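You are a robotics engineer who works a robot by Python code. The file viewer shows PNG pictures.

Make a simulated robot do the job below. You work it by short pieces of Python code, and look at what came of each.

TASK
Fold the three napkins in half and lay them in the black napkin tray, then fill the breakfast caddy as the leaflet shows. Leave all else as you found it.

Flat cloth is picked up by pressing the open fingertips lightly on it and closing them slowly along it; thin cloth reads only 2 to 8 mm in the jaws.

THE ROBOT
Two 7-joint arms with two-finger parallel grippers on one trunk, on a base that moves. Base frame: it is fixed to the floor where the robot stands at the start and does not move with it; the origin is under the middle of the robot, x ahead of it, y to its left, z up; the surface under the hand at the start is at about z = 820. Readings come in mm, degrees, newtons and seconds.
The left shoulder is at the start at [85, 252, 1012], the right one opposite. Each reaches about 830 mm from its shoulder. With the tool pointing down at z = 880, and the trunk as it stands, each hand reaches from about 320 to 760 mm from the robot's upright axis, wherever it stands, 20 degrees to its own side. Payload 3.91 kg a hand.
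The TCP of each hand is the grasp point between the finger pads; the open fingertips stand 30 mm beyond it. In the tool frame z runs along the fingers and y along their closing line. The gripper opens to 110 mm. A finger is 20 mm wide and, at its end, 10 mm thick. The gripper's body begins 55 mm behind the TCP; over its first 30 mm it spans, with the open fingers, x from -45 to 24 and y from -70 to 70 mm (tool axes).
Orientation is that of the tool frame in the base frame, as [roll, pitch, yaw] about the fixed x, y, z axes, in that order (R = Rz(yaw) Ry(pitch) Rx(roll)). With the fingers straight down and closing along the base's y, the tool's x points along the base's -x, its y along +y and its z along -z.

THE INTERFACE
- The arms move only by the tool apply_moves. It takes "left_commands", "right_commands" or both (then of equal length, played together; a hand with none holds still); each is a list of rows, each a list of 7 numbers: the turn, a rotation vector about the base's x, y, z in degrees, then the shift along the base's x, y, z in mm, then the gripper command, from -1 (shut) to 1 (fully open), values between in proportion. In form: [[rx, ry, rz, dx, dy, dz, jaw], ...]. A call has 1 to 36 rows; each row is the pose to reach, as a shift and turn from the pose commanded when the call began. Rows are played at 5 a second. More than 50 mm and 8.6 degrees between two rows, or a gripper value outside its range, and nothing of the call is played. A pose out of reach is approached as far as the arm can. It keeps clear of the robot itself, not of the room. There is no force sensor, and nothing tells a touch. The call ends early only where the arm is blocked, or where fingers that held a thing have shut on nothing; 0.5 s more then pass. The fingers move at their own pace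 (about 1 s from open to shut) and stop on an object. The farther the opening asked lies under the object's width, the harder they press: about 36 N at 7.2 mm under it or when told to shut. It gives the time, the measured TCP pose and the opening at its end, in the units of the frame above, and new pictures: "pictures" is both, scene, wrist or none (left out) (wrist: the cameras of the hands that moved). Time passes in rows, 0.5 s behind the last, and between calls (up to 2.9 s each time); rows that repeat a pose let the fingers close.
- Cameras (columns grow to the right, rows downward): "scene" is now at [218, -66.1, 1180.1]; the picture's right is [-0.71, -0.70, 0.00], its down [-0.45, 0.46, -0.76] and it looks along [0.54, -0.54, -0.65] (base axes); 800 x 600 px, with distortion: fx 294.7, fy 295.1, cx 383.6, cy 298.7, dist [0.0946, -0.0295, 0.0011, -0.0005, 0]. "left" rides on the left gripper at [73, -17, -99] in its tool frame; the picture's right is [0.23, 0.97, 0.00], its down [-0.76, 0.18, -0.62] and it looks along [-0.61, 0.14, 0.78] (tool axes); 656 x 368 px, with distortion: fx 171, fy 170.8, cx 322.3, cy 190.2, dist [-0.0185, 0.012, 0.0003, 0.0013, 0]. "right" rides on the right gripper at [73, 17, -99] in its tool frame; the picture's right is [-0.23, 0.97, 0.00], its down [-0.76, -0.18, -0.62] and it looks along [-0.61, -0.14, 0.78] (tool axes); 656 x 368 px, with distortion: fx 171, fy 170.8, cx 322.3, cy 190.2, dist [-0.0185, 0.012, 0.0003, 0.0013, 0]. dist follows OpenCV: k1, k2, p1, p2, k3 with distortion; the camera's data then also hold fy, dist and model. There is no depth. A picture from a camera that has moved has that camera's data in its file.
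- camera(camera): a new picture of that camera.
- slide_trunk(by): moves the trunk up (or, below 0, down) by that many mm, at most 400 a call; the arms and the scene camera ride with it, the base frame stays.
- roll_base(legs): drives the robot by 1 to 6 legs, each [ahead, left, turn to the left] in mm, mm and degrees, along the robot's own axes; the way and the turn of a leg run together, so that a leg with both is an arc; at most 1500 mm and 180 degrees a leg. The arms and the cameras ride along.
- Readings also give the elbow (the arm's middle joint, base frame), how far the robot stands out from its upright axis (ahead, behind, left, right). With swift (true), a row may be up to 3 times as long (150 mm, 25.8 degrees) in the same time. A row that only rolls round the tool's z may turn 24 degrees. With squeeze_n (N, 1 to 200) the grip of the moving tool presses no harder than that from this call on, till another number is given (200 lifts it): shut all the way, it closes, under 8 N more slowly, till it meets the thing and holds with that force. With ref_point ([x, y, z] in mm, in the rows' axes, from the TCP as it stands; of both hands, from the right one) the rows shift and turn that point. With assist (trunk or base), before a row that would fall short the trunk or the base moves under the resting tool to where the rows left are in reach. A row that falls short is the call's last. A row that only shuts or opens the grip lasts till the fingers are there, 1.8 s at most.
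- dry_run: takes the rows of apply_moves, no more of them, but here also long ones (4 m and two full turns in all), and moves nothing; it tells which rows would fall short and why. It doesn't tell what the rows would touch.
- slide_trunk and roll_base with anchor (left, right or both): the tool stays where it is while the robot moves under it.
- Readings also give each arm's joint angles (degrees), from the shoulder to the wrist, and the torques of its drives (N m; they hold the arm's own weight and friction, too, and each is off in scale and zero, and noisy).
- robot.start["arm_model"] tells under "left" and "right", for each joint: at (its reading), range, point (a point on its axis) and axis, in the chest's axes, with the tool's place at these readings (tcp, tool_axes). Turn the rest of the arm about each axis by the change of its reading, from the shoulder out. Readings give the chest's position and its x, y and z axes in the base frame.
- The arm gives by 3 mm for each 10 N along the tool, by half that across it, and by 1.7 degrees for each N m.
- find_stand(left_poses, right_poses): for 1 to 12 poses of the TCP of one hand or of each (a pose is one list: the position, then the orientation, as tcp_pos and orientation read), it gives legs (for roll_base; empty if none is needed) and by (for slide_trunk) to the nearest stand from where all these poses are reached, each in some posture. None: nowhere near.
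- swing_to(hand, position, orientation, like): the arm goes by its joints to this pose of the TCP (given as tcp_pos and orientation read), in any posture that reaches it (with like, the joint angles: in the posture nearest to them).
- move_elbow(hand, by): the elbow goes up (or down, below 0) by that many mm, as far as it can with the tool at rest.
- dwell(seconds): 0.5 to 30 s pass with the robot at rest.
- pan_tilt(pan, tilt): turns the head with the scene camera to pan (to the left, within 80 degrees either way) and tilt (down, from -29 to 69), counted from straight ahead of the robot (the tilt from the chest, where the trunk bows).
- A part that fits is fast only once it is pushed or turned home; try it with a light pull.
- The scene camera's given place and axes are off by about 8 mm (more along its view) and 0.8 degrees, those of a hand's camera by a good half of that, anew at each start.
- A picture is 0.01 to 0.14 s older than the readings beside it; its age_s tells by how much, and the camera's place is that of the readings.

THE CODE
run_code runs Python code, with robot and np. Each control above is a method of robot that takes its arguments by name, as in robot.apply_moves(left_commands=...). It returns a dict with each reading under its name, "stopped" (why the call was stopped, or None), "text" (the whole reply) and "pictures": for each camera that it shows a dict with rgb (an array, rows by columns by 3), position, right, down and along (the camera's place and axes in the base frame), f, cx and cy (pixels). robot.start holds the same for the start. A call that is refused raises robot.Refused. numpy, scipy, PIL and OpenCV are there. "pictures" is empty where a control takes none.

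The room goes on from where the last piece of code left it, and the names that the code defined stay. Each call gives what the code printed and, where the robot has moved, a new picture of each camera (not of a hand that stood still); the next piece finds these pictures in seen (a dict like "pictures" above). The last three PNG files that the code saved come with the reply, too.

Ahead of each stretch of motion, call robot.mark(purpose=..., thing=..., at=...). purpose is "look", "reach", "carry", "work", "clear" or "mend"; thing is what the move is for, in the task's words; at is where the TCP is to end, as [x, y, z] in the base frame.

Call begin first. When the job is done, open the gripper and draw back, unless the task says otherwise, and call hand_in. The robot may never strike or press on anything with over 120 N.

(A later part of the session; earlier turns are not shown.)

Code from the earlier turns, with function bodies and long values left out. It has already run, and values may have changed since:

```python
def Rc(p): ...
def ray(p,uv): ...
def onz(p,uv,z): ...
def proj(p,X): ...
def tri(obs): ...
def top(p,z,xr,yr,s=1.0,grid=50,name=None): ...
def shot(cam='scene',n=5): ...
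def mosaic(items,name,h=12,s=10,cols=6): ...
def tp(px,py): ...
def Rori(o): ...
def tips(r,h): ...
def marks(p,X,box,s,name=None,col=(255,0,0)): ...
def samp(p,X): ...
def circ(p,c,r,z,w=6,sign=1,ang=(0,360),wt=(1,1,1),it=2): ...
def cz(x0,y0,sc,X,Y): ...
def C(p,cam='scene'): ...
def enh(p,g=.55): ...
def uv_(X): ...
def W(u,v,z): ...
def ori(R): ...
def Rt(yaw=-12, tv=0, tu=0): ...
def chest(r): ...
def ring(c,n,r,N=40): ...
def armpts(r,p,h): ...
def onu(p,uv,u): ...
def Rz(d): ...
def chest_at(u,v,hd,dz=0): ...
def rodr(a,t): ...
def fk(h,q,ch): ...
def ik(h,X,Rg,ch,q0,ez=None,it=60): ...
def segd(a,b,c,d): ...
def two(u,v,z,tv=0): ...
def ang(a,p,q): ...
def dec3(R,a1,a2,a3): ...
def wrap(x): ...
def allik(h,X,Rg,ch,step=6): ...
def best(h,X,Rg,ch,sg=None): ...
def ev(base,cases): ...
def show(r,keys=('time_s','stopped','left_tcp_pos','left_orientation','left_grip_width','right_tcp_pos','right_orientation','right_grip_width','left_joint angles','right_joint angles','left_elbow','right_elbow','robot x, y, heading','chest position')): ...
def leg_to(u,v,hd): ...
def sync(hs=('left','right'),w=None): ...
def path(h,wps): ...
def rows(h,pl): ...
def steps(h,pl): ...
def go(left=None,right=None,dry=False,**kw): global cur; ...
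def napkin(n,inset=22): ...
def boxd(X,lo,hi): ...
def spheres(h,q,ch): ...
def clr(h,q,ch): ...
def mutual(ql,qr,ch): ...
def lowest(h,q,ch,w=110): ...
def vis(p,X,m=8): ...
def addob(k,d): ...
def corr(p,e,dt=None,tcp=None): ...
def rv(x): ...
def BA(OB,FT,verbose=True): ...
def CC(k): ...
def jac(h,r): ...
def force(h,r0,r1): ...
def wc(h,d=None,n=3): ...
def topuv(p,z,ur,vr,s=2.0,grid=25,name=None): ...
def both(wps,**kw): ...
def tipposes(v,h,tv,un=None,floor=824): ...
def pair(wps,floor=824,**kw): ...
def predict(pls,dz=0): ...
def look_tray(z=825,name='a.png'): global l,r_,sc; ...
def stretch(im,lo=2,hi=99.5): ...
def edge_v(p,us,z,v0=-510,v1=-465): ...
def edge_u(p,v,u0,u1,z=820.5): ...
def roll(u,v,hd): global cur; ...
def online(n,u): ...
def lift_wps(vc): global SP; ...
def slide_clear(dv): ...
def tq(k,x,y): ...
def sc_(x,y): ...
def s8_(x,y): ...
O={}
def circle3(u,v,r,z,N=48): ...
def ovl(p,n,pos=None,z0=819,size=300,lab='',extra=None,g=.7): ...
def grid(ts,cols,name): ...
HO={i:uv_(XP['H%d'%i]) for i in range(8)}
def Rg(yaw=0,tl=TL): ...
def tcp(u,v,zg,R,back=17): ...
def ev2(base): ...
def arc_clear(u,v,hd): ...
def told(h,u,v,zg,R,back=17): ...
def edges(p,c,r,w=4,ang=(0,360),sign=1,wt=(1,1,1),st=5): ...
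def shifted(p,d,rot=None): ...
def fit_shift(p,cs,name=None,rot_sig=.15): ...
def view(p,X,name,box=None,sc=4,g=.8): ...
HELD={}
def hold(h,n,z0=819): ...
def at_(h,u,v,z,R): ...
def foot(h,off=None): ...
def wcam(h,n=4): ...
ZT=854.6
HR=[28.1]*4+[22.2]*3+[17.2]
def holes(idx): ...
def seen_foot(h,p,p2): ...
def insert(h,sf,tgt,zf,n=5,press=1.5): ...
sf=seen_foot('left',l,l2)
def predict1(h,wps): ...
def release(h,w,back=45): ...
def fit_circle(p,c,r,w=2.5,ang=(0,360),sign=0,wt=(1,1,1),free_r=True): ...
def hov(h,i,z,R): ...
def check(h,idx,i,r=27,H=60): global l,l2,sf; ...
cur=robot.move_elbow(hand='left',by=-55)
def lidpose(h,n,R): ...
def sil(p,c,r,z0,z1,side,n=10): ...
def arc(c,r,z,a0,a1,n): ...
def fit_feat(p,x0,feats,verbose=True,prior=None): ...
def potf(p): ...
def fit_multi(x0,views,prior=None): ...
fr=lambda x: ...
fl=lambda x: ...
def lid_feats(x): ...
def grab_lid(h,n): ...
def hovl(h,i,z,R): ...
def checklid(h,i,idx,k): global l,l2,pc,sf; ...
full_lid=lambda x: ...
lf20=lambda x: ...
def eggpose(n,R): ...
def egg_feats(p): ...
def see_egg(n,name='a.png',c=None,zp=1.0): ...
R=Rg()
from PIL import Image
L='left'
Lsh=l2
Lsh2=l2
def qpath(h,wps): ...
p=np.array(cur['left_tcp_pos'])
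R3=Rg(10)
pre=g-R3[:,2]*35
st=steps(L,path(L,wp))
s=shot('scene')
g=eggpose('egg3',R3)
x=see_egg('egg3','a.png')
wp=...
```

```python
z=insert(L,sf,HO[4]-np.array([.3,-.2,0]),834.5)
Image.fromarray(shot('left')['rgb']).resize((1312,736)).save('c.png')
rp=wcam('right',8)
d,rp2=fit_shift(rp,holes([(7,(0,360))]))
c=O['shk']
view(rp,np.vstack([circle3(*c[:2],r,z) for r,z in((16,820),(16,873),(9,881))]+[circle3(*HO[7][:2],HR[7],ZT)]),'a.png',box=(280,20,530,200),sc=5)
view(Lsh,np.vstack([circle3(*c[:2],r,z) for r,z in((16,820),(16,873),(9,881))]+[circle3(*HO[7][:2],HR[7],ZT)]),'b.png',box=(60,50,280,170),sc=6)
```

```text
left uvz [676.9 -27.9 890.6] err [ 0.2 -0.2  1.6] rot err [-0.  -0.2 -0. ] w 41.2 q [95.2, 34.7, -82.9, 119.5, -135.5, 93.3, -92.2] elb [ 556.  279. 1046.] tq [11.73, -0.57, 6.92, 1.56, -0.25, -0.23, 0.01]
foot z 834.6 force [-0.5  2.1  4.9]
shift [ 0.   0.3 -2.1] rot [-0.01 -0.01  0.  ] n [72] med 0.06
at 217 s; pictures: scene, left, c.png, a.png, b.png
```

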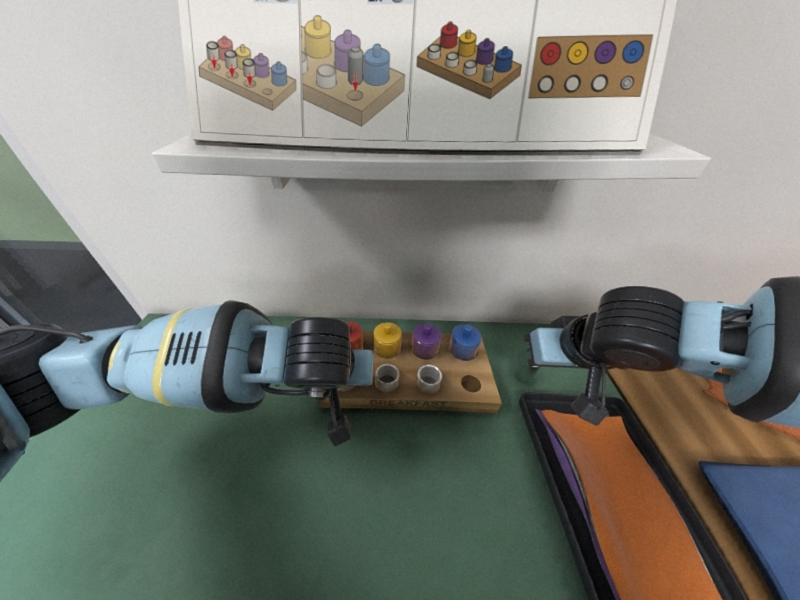

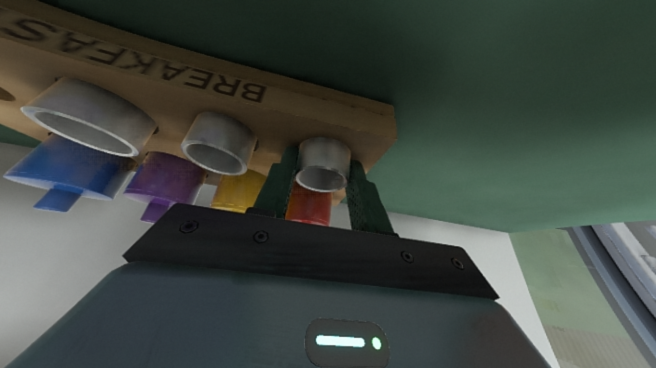

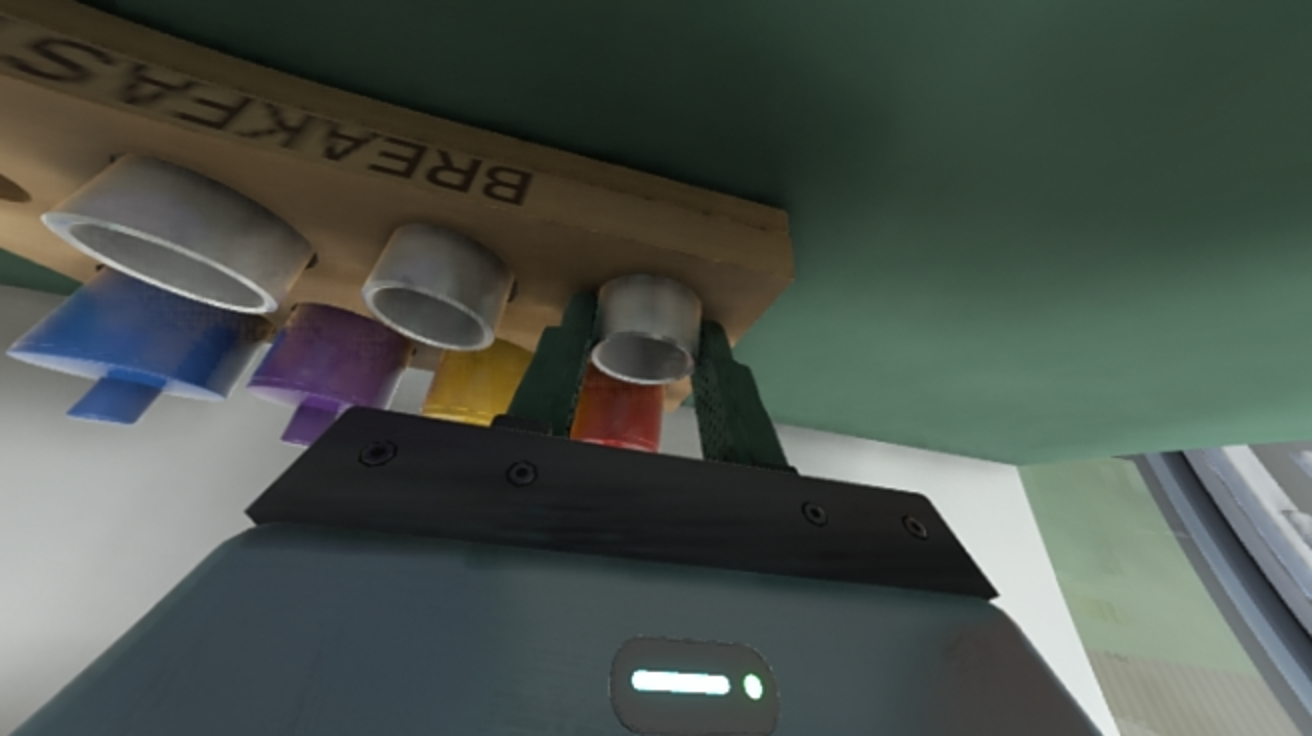

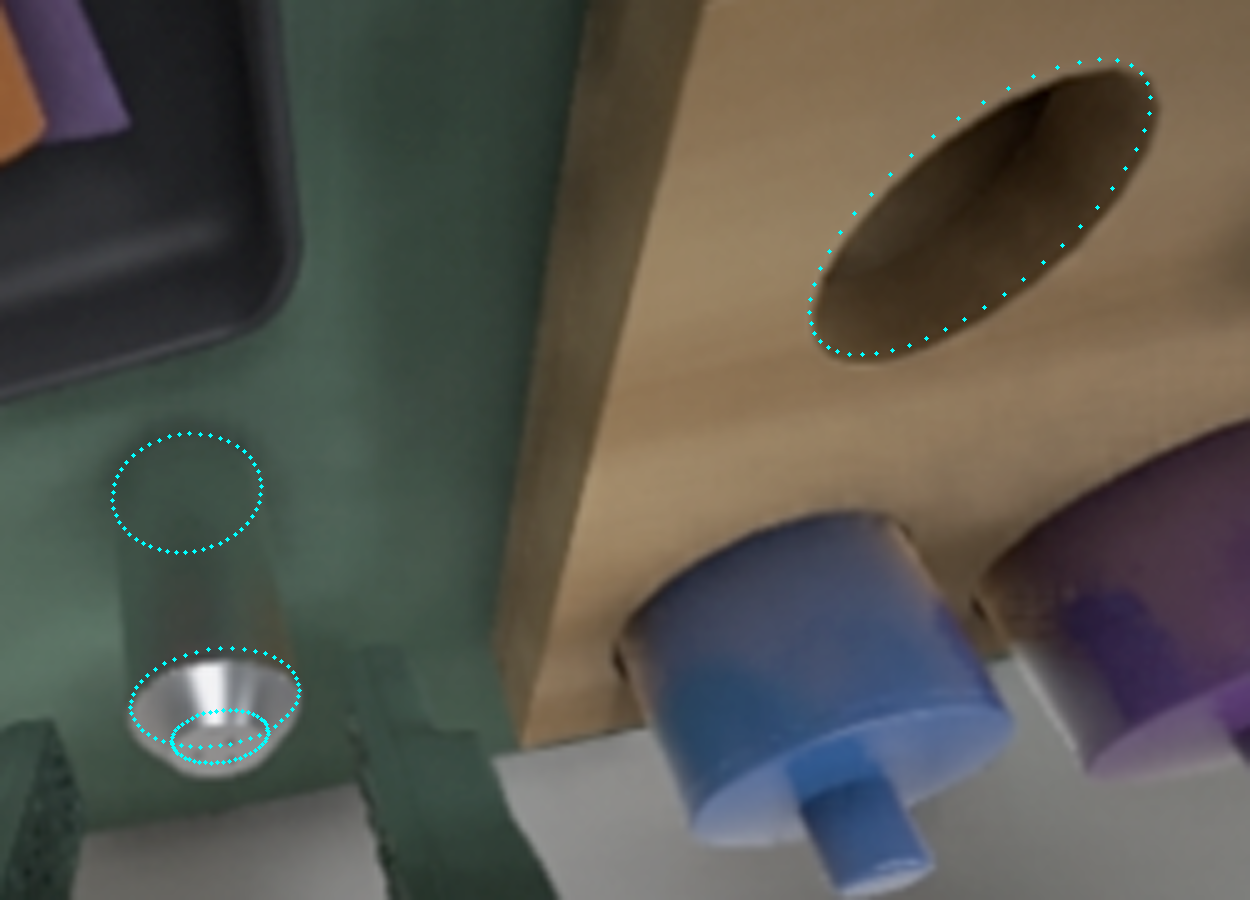

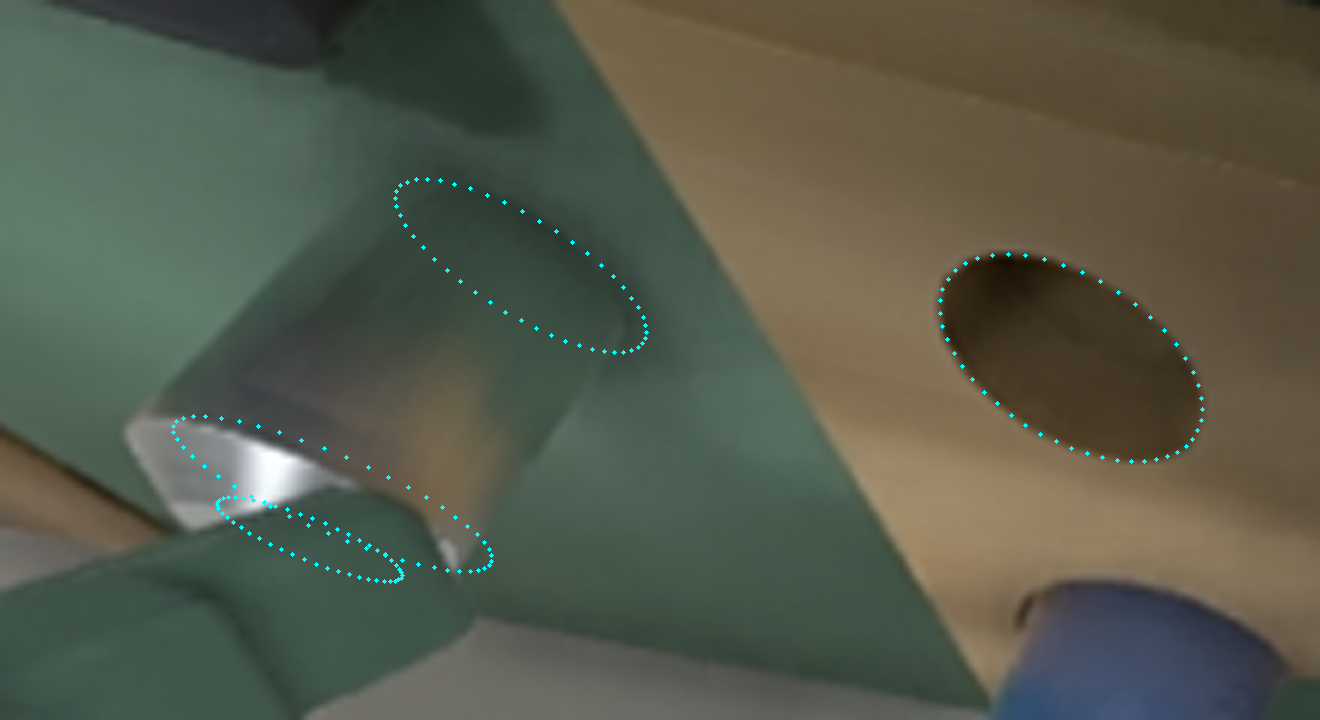

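```python
def sfe(p,a0,a1,lo=25,hi=50,zb=819): return lambda x:[(*arc(x,x[3],x[2],a0,a1,24),1),(*sil(p,x,x[3],x[2]-30,x[2]-4,1),.7),(*sil(p,x,x[3],x[2]-30,x[2]-4,-1),.7)]
# hand-picked points to start with
A=np.array([[60+126/6,50+428/6],[60+455/6,50+570/6]])
def ray(p,q):
    X=onz(p,np.array([q]),800.)[0];d=X-p['position'];return uv_(p['position']),uv_(d/np.linalg.norm(d))
for q in A:
    o,d=ray(Lsh,q);print(o.round(1),d.round(3),[uv_(onz(Lsh,np.array([q]),z)[0]).round(1) for z in(873,876,879)])
for q in np.array([[280+128/5,20+718/5],[280+300/5,20+700/5]]):
    print([uv_(onz(rp2,np.array([q]),z)[0]).round(1) for z in(873,876,879)])
xs=fit_multi([727,-371,876,16],[(rp2,sfe(rp2,100,260)),(Lsh,sfe(Lsh,130,215)),(Lsh2,sfe(Lsh2,110,215))])
mk=lambda x:np.vstack([circle3(*x[:2],r,z) for r,z in((x[3],820),(x[3],x[2]),(9,x[2]+8))]+[circle3(*HO[7][:2],HR[7],ZT)])
view(rp2,mk(xs),'a.png',box=(280,20,530,200),sc=5)
view(Lsh,mk(xs),'b.png',box=(60,50,280,170),sc=6)
view(Lsh2,mk(xs),'c.png',box=(40,70,260,190),sc=6)
```

```text
Traceback (most recent call last):
  File "code4", line 12, in onz
    d=ray(p,uv);c=np.array(p['position'],float)
  File "code111", line 5, in ray
    X=onz(p,np.array([q]),800.)[0];d=X-p['position'];return uv_(p['position']),uv_(d/np.linalg.norm(d))
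      ~~~^^^^^^^^^^^^^^^^^^^^^^
  File "code4", line 12, in onz
    d=ray(p,uv);c=np.array(p['position'],float)
  File "code111", line 5, in ray
    X=onz(p,np.array([q]),800.)[0];d=X-p['position'];return uv_(p['position']),uv_(d/np.linalg.norm(d))
            ~~~~~~~~^^^^^
ValueError: setting an array element with a sequence. The requested array would exceed the maximum number of dimension of 64.
at 217 s; pictures: none, as the robot has not moved
```

```python
import linecache
src=''.join(linecache.getlines('code4'))
exec(src[src.index('def ray'):src.index('def onz')],globals())
for q in A: print([uv_(onz(Lsh,np.array([q]),z)[0]).round(1) for z in(873,876,879)])
for q in np.array([[280+128/5,20+718/5],[280+300/5,20+700/5]]):
    print([uv_(onz(rp2,np.array([q]),z)[0]).round(1) for z in(873,876,879)])
xs=fit_multi([727,-371,876,16],[(rp2,sfe(rp2,100,260)),(Lsh,sfe(Lsh,130,215)),(Lsh2,sfe(Lsh2,110,215))])
mk=lambda x:np.vstack([circle3(*x[:2],r,z) for r,z in((x[3],820),(x[3],x[2]),(9,x[2]+8))]+[circle3(*HO[7][:2],HR[7],ZT)])
view(rp2,mk(xs),'a.png',box=(280,20,530,200),sc=5)
view(Lsh,mk(xs),'b.png',box=(60,50,280,170),sc=6)
view(Lsh2,mk(xs),'c.png',box=(40,70,260,190),sc=6)
```

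```text
[array([ 724.1, -389.1,  873. ]), array([ 719.1, -383. ,  876. ]), array([ 714.2, -376.8,  879. ])]
[array([ 747.8, -366.2,  873. ]), array([ 742.1, -360.7,  876. ]), array([ 736.4, -355.3,  879. ])]
[array([ 728.8, -385.2,  873. ]), array([ 724.4, -384.1,  876. ]), array([ 719.9, -383. ,  879. ])]
[array([ 734.9, -353.1,  873. ]), array([ 730.3, -353.1,  876. ]), array([ 725.7, -353.1,  879. ])]
[ 727.6 -368.9  876.8   15.7] [0.2, 0.2, -0.0, -0.2, 0.2, 0.1, -0.0, -0.2, -0.2]
at 217 s; pictures: a.png, b.png, c.png
```

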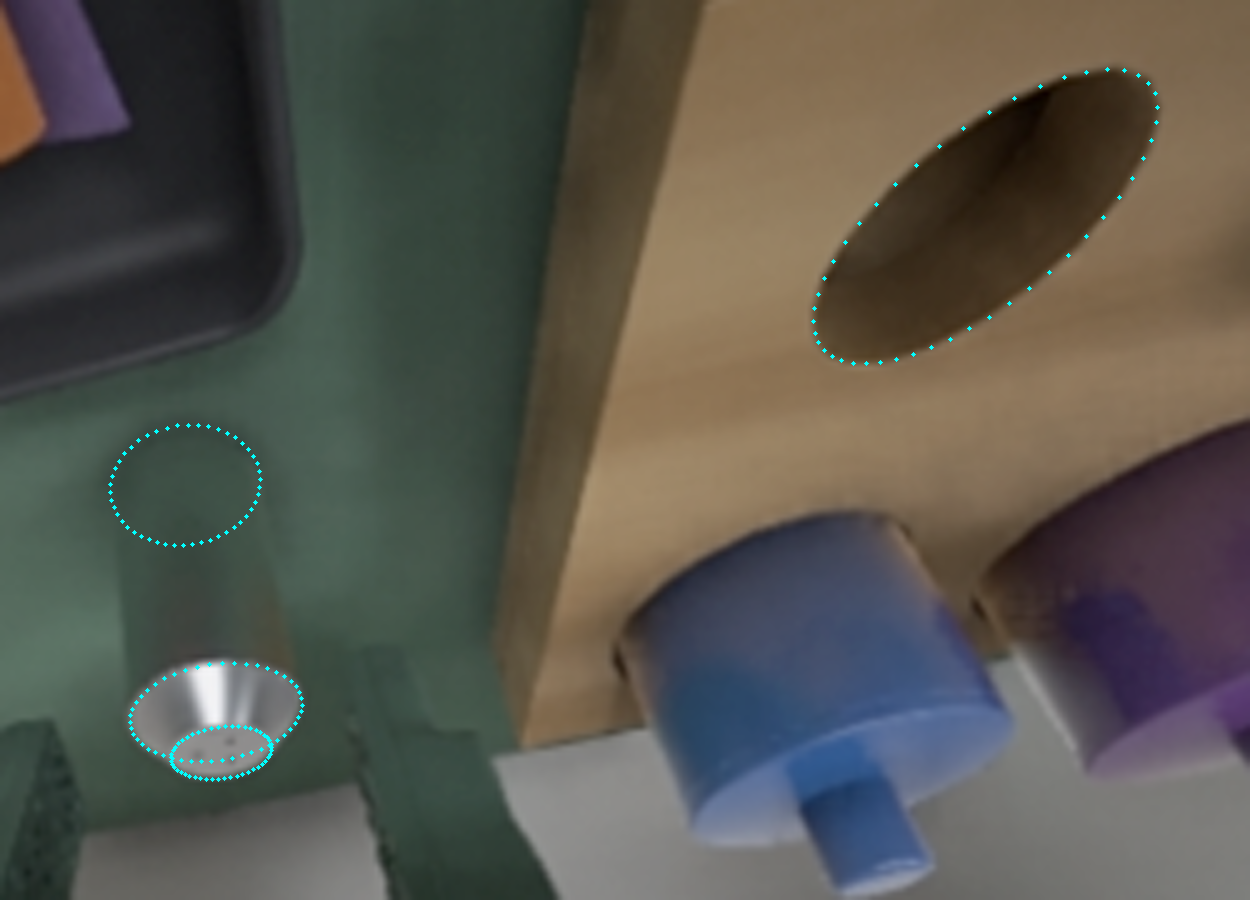

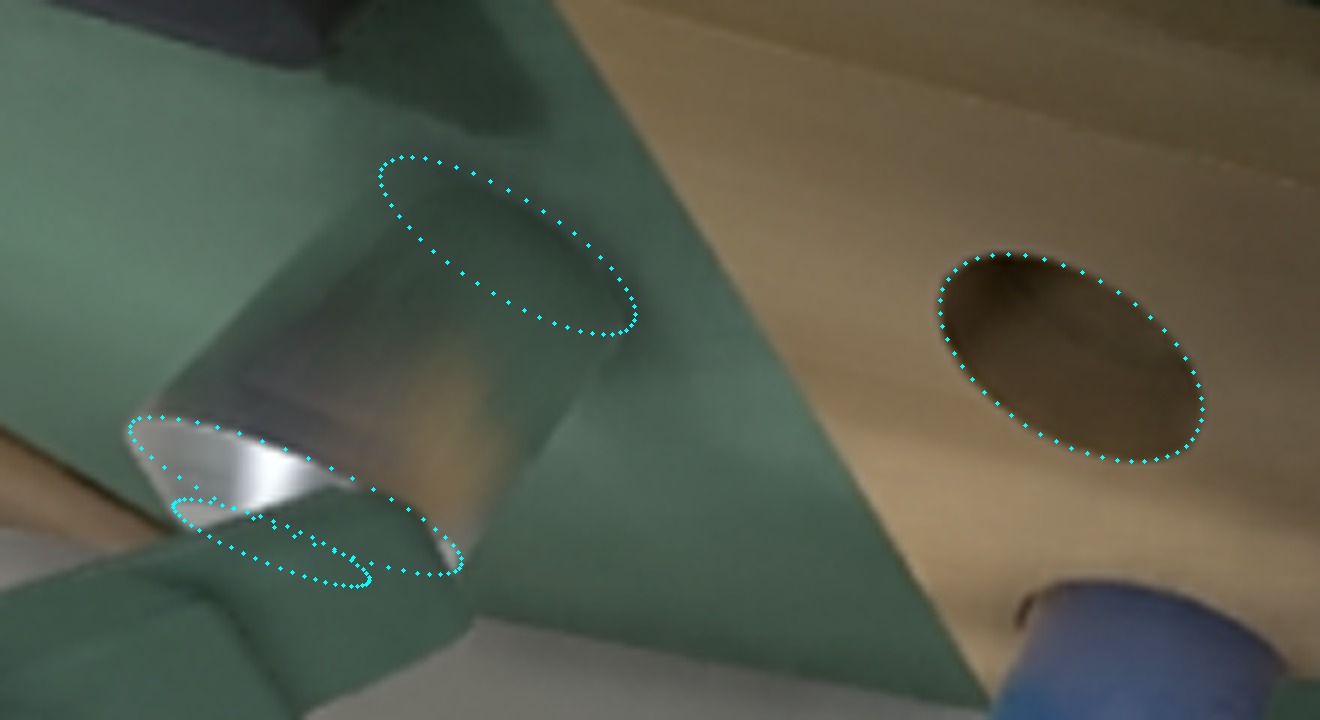

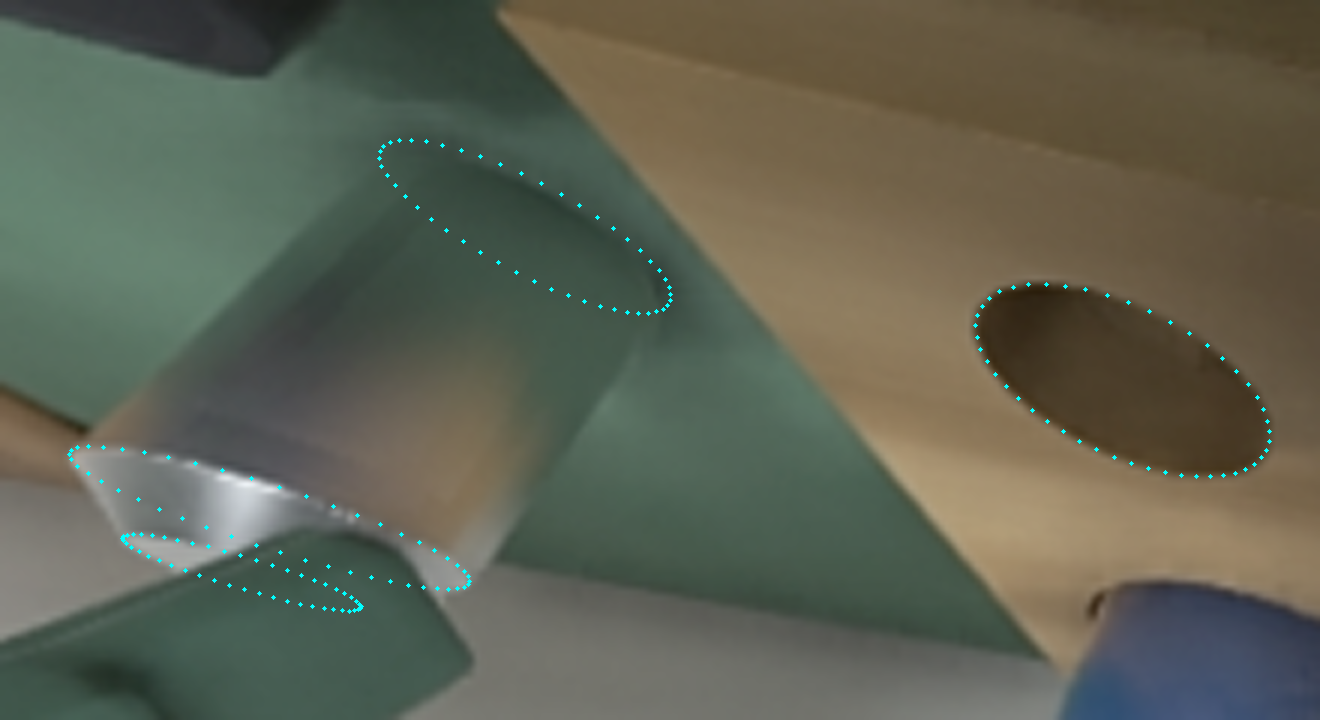

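```python
O['shk'][:2]=xs[:2];Rr='right'
gS=told(Rr,*O['shk'][:2],865.5,R)
p=np.array(cur['left_tcp_pos']);RL=Rg(-15)
wl=[(p-R[:,2]*40,R,54,2),(W(628,-22,965),RL,54,3)]
wr=[(gS-R[:,2]*20,R,46,3),(gS,R,46,2)]
print(uv_(gS),uv_(cur['right_tcp_pos']));predict1(L,wl);predict1(Rr,wr)
robot.mark(purpose='clear',thing='egg cup',at=wl[-1][0].tolist())
go(left=[(p,R,54,1)])
robot.mark(purpose='reach',thing='shaker',at=gS.tolist())
go(left=wl,right=wr)
rp=wcam('right',8);d,rp2=fit_shift(rp,holes([(7,(0,360))]))
view(rp2,mk(xs),'a.png',box=(280,30,560,230),sc=4)
Image.fromarray(shot('left')['rgb']).resize((1312,736)).save('b.png')
```

```text
[ 721.08921761 -368.86810416  885.01010908] [ 703.91658505 -370.03363535  920.5       ]
[111, 101, 95, 92, 90] mutual 182 (np.float64(21.7), np.float64(5.0))
[100, 105, 110, 117, 122] mutual 181 (np.float64(10.9), np.float64(0.0))
left uvz [676.9 -27.9 890.2] err [-0.   0.  -0.4] rot err [ 0.  -0.2  0. ] w 54.3 q [95.2, 34.7, -83.0, 119.5, -135.5, 93.4, -92.2] elb [ 556.  279. 1046.] tq [13.68, 0.47, 8.32, 2.34, -0.42, -0.06, 0.11]
left uvz [627.8 -21.9 965. ] err [-0.2  0.1  0. ] rot err [-0.1 -0.2  0.2] w 54.3 q [101.1, 40.0, -77.6, 133.1, -124.4, 95.3, -100.7] elb [ 553.  306. 1084.] tq [12.24, 0.55, 7.64, 1.12, -0.32, -0.08, 0.09]
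right uvz [ 721.4 -368.9  884.7] err [ 0.3 -0.  -0.3] rot err [ 0.1 -0.2 -0. ] w 45.9 q [119.1, 43.8, -110.9, 106.1, 59.7, -57.8, 68.0] elb [ 444. -594. 1151.] tq [14.32, 0.86, 6.83, -0.91, -0.25, 0.4, -0.2]
shift [-0.4  0.4 -1.6] rot [-0.01 -0.02  0.  ] n [72] med 0.08
at 219 s; pictures: scene, right, left, a.png, b.png
```

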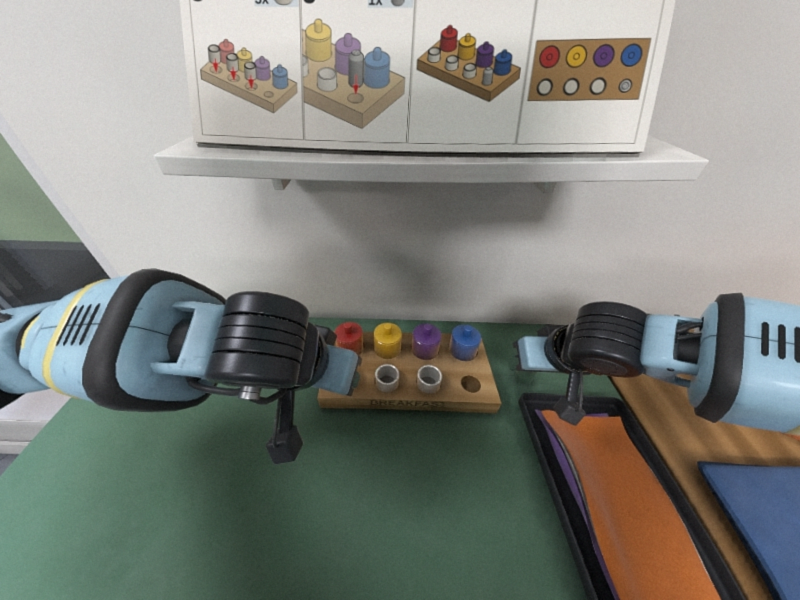

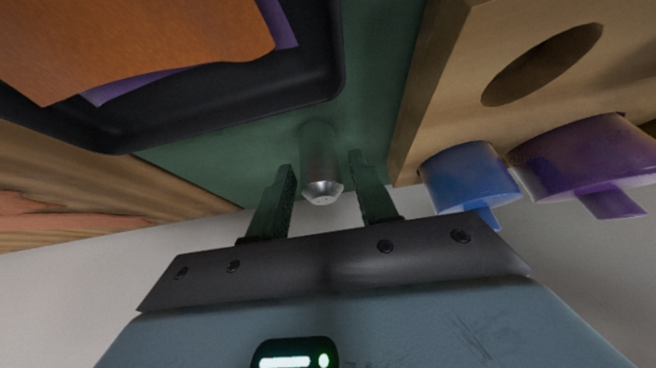

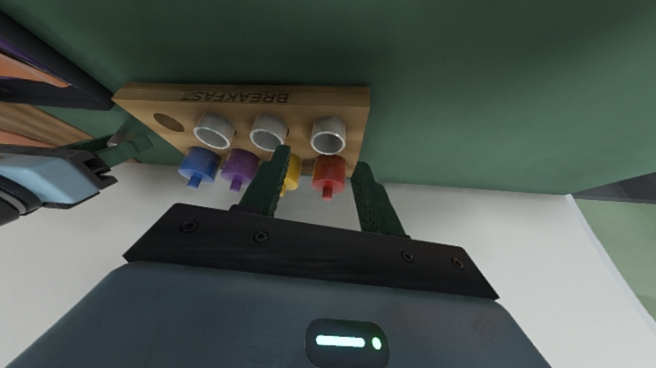

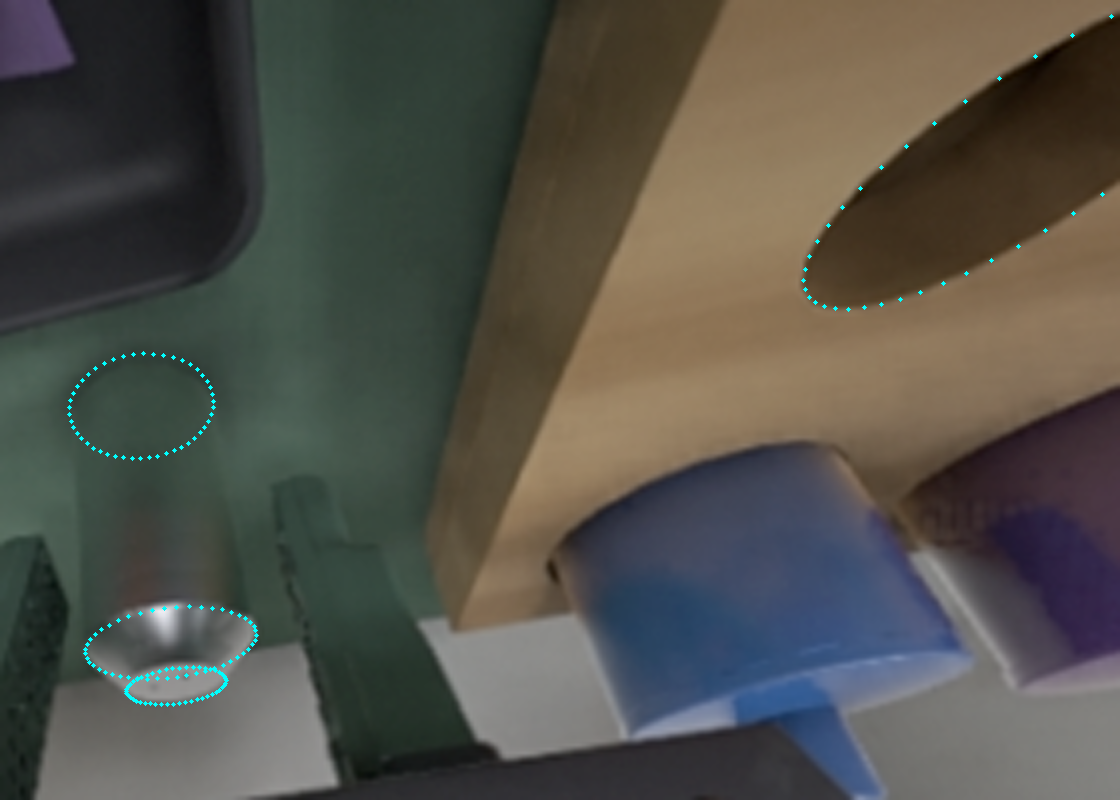

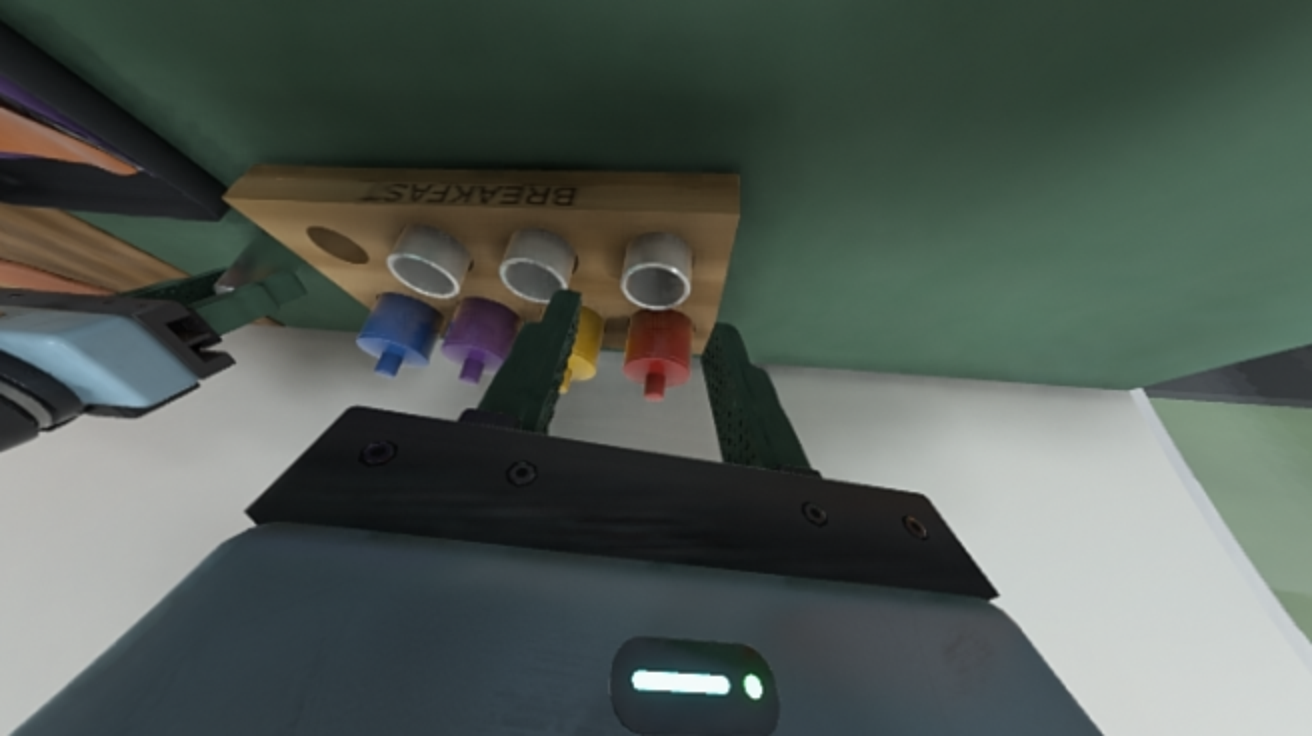

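```python
rpa=rp2
robot.mark(purpose='reach',thing='shaker',at=gS.tolist())
go(right=[(None,None,0,1)],squeeze_n=20)
rp=wcam('right',8);d,rp2=fit_shift(rp,holes([(7,(0,360))]))
def sfit(p,x0,zs=876.8):
    return fit_multi([*x0[:2],zs,15.9],[(p,sfe(p,100,260))],prior=lambda x:np.array([(x[2]-zs)*5,(x[3]-15.9)*5]))
xa=sfit(rpa,xs);xb=sfit(rp2,xs)
view(rpa,mk(xa),'a.png',box=(260,100,400,230),sc=7)
view(rp2,mk(xb),'b.png',box=(260,100,400,230),sc=7)
```

```text
right uvz [ 721.5 -368.9  884.7] err [ 0.4  0.  -0.3] rot err [ 0.1 -0.2 -0. ] w 30.8 q [119.1, 43.8, -110.9, 106.1, 59.7, -57.8, 67.9] elb [ 444. -594. 1151.] tq [14.48, 1.3, 6.66, -0.61, -0.3, 0.36, -0.15]
shift [-0.3  0.3 -1.6] rot [-0.01 -0.01  0.  ] n [72] med 0.08
[ 725.8 -368.7  876.8   15.1] [-0.0, 0.0, 0.1]
[ 726.7 -368.4  876.8   15.5] [-0.1, -0.1, -0.1]
at 220 s; pictures: scene, right, a.png, b.png
```

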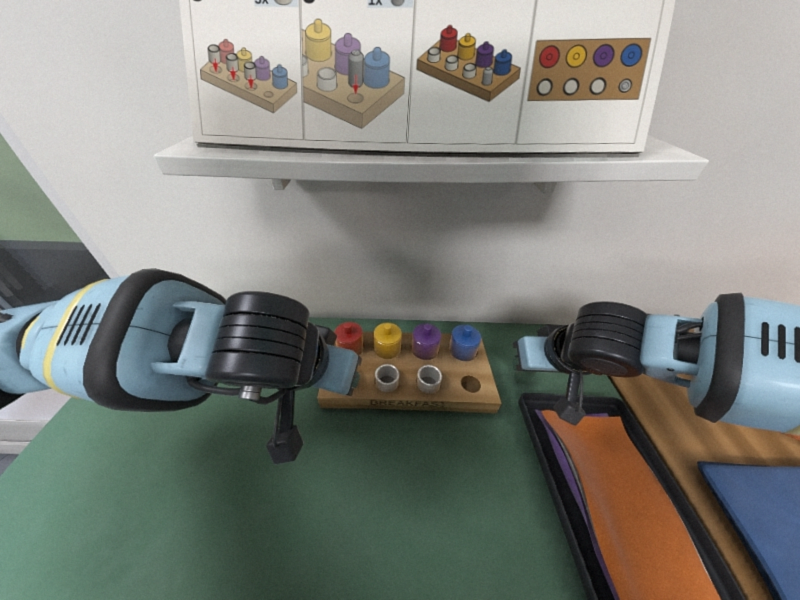

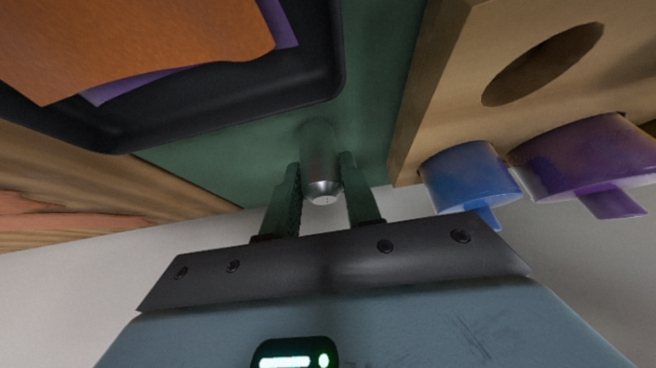

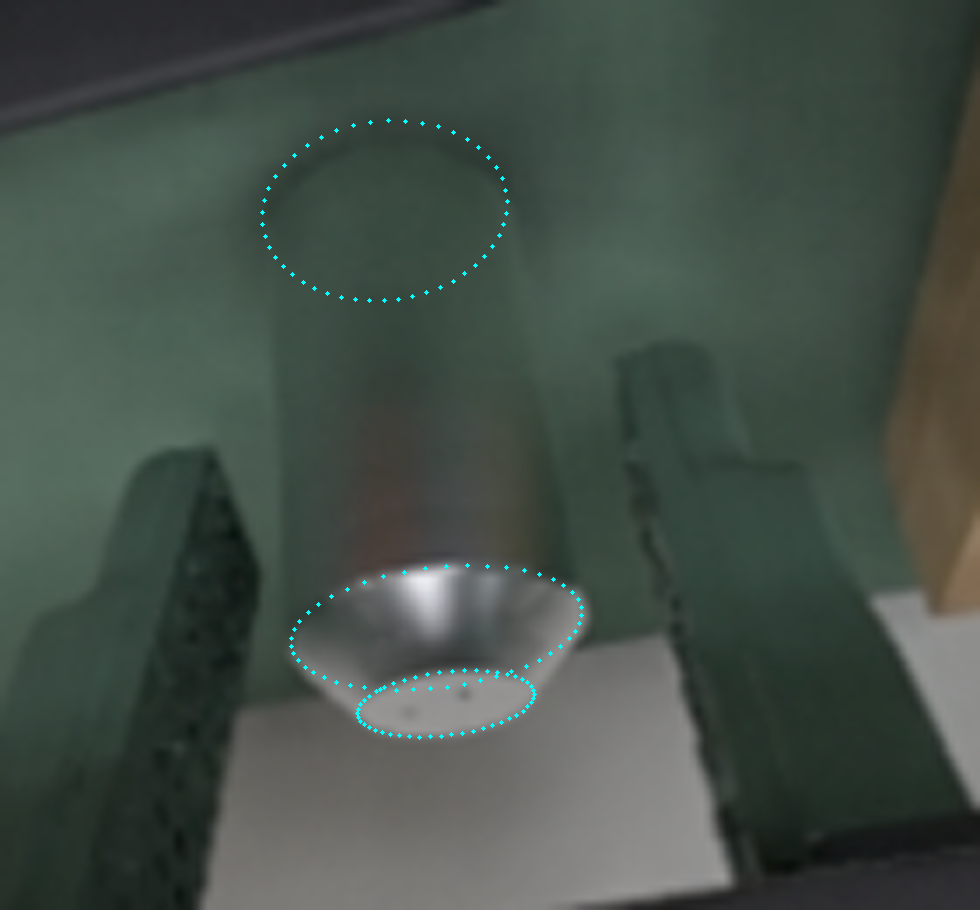

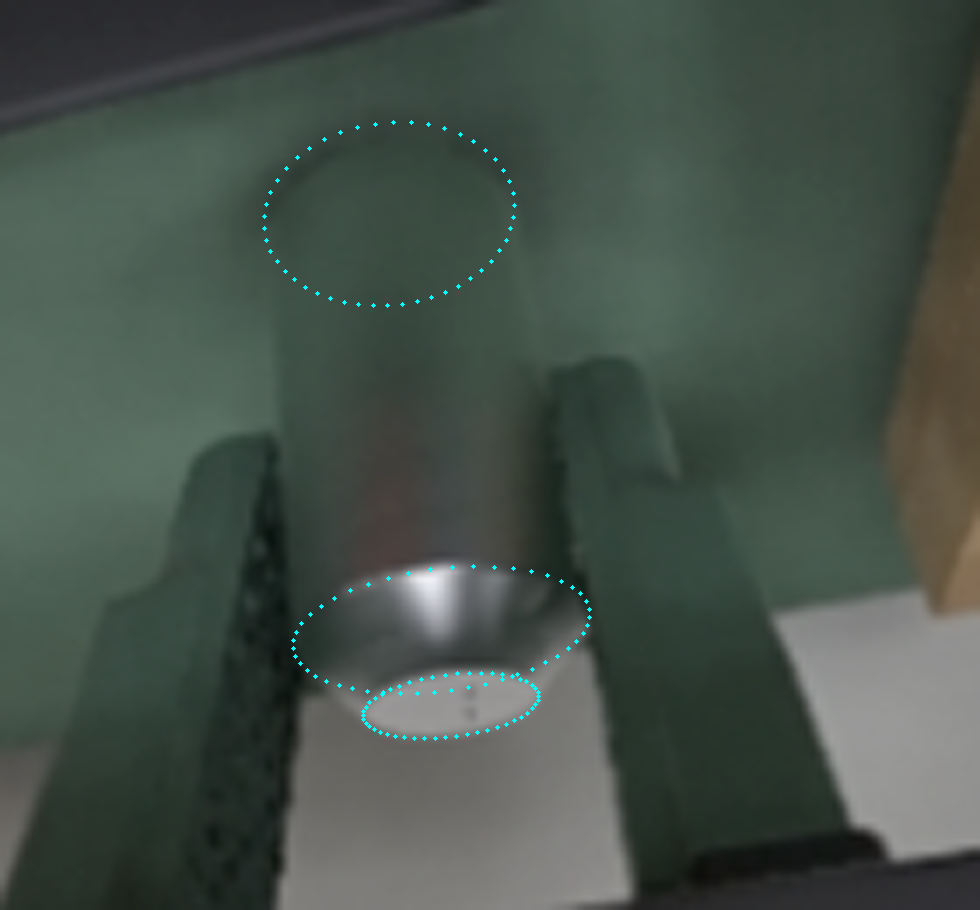

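```python
O['shk'][:2]=[727.4,-368.5];hold(Rr,'shk',819.0)
p0=np.array(cur['right_tcp_pos']);rp_g=rp2;cur_g=cur
rel=lambda u,v,z:p0+W(u-727.4,v+368.5,z-819)
wr=[(rel(722,-366,848),R,None,2),(rel(703,-330,869),R,None,2),(rel(689,-272,867),R,None,2),(rel(*HO[7][:2],861),R,None,2)]
predict1(Rr,wr)
robot.mark(purpose='carry',thing='shaker',at=rel(*HO[7][:2],834.5).tolist())
go(right=wr)
print('relative foot',(uv_(np.array(cur['right_tcp_pos'])-p0)+[727.4,-368.5,819]).round(1),'hole',HO[7].round(1))
rp=wcam('right',8);d,rp2=fit_shift(rp,holes([(7,(110,250)),(3,(140,220)),(6,(150,230))]))
lp=wcam('left',10)
f0=uv_(np.array(cur['right_tcp_pos'])-p0)+[727.4,-368.5,819]
mk2=lambda f:np.vstack([circle3(*f[:2],r,f[2]+z) for r,z in((16,3),(16,57.8))]+[circle3(*HO[j][:2],HR[j],ZT) for j in(7,6,3)]+[circle3(*HO[j][:2],17.9,878.5) for j in(4,5,6)])
view(rp2,mk2(f0),'a.png',box=(240,60,520,240),sc=4)
view(lp,mk2(f0),'b.png',box=(100,80,360,190),sc=5)
```

```text
[108, 98, 89, 87, 77, 72, 71, 72] mutual 98 (np.float64(32.6), np.float64(0.0))
right uvz [ 681.9 -256.9  926.7] err [ 0.6 -0.2  0. ] rot err [ 0.1 -0.1 -0.1] w 30.8 q [122.7, 31.5, -107.3, 114.2, 60.7, -70.0, 84.4] elb [ 488. -537. 1173.] tq [14.48, 1.63, 6.7, -0.51, -0.5, 0.12, -0.12]
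relative foot [ 687.9 -256.6  861. ] hole [ 687.3 -256.3  854.6]
shift [-0.5 -0.5  0.5] rot [-0.03  0.01  0.07] n [28, 1, 13] med 0.06
at 222 s; pictures: scene, right, a.png, b.png
```

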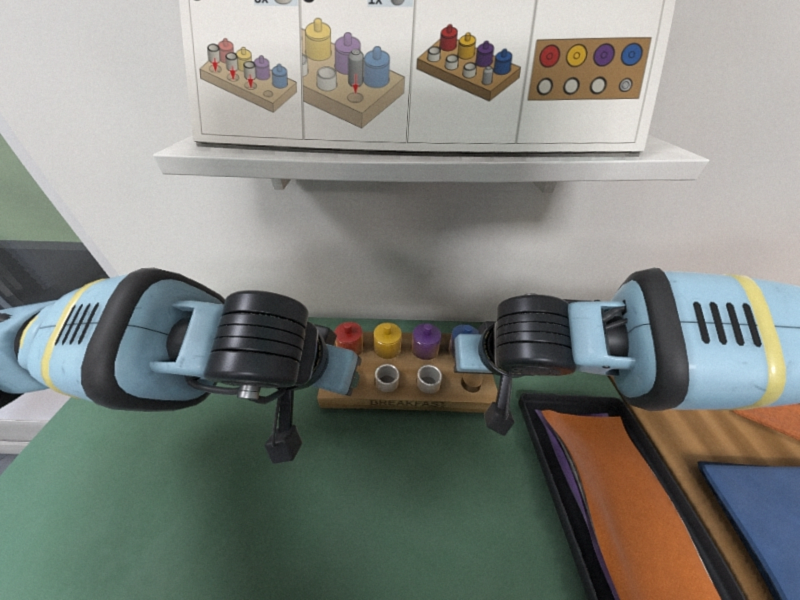

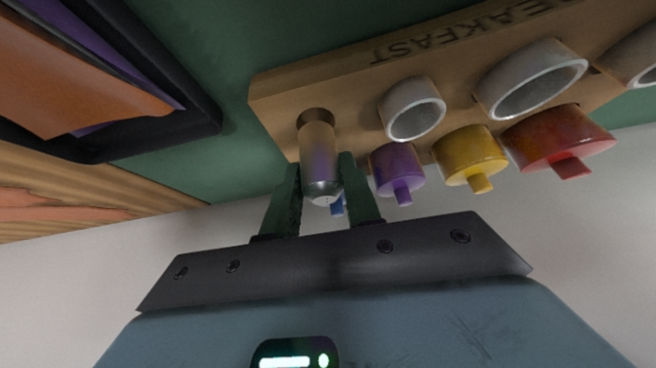

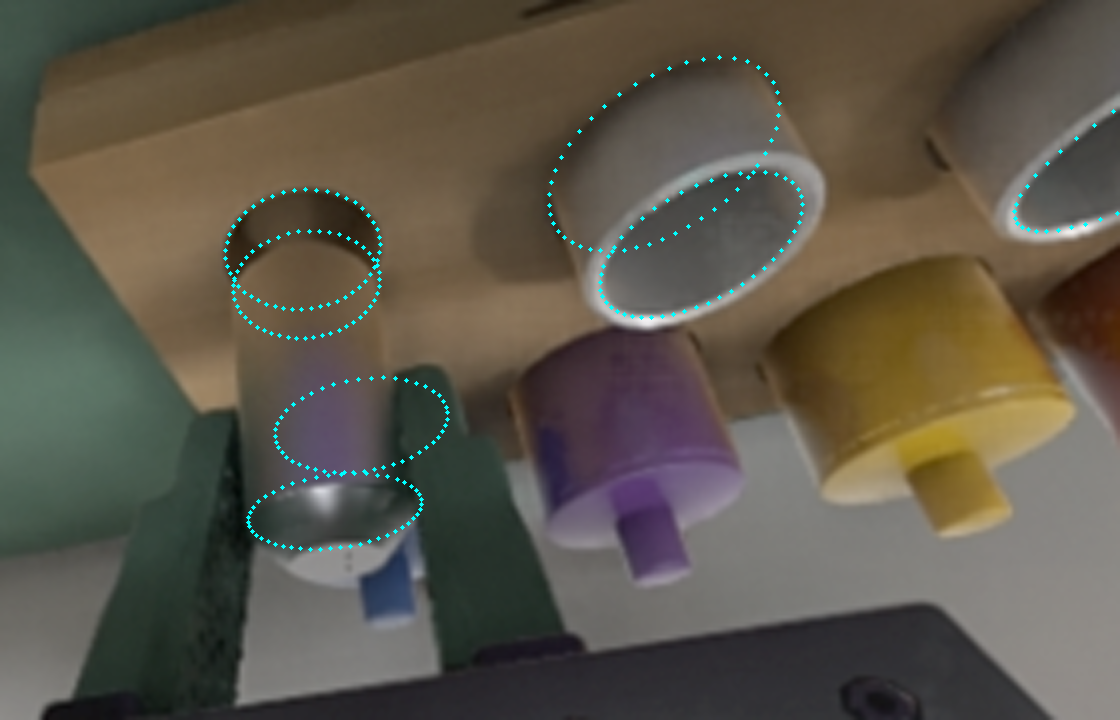

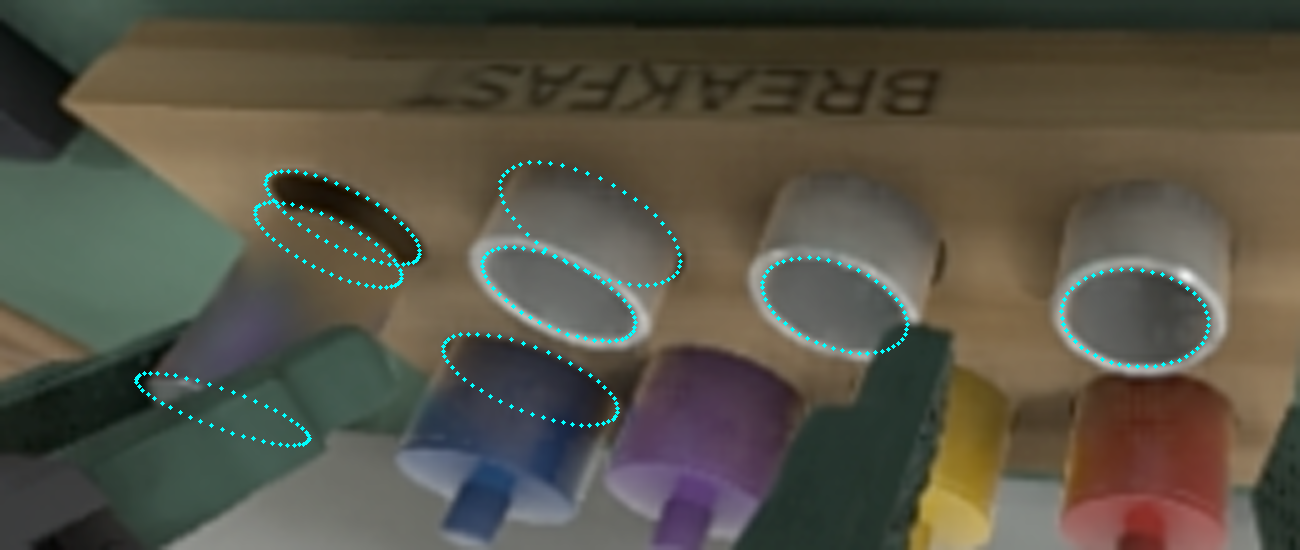

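```python
d,lp2=fit_shift(lp,holes([(7,(60,215))]))
d,rp3=fit_shift(rp,holes([(7,(100,260))]))
def ff(p,a0,a1,s): return lambda x:[(*arc(x,16,x[2]+3,a0,a1,24),1)]+[(*sil(p,x,16,x[2]+8,x[2]+28,k),.6) for k in s]
for s_r,s_l in(((),()),((1,-1),()),((1,-1),(1,-1))):
    xf=fit_multi(f0,[(rp3,ff(rp3,125,240,s_r)),(lp2,ff(lp2,85,170,s_l))]);print('off hole',(xf-HO[7])[:2].round(1))
view(rp3,mk2(xf)[::2],'a.png',box=(270,90,370,220),sc=8)
view(lp2,mk2(xf)[::2],'b.png',box=(115,100,205,180),sc=12)
sp=shot('scene',8);Image.fromarray(sp['rgb'][350:420,430:520]).resize((1080,840),Image.BICUBIC).save('c.png')
```

```text
shift [-0.1 -1.4 -0.2] rot [-0.  0. -0.] n [31] med 0.13
shift [ 0.2 -0.5 -0.3] rot [-0.  0. -0.] n [32] med 0.05
[ 692.3 -257.9  859.1] [-0.0, 0.1]
off hole [ 5.  -1.6]
[ 692.5 -258.1  858.9] [-0.1, 0.3, 0.1, 0.1]
off hole [ 5.2 -1.8]
[ 691.6 -258.1  859.6] [-0.2, 0.4, -0.0, 0.2, 0.5, 0.4]
off hole [ 4.3 -1.7]
at 222 s; pictures: a.png, b.png, c.png
```

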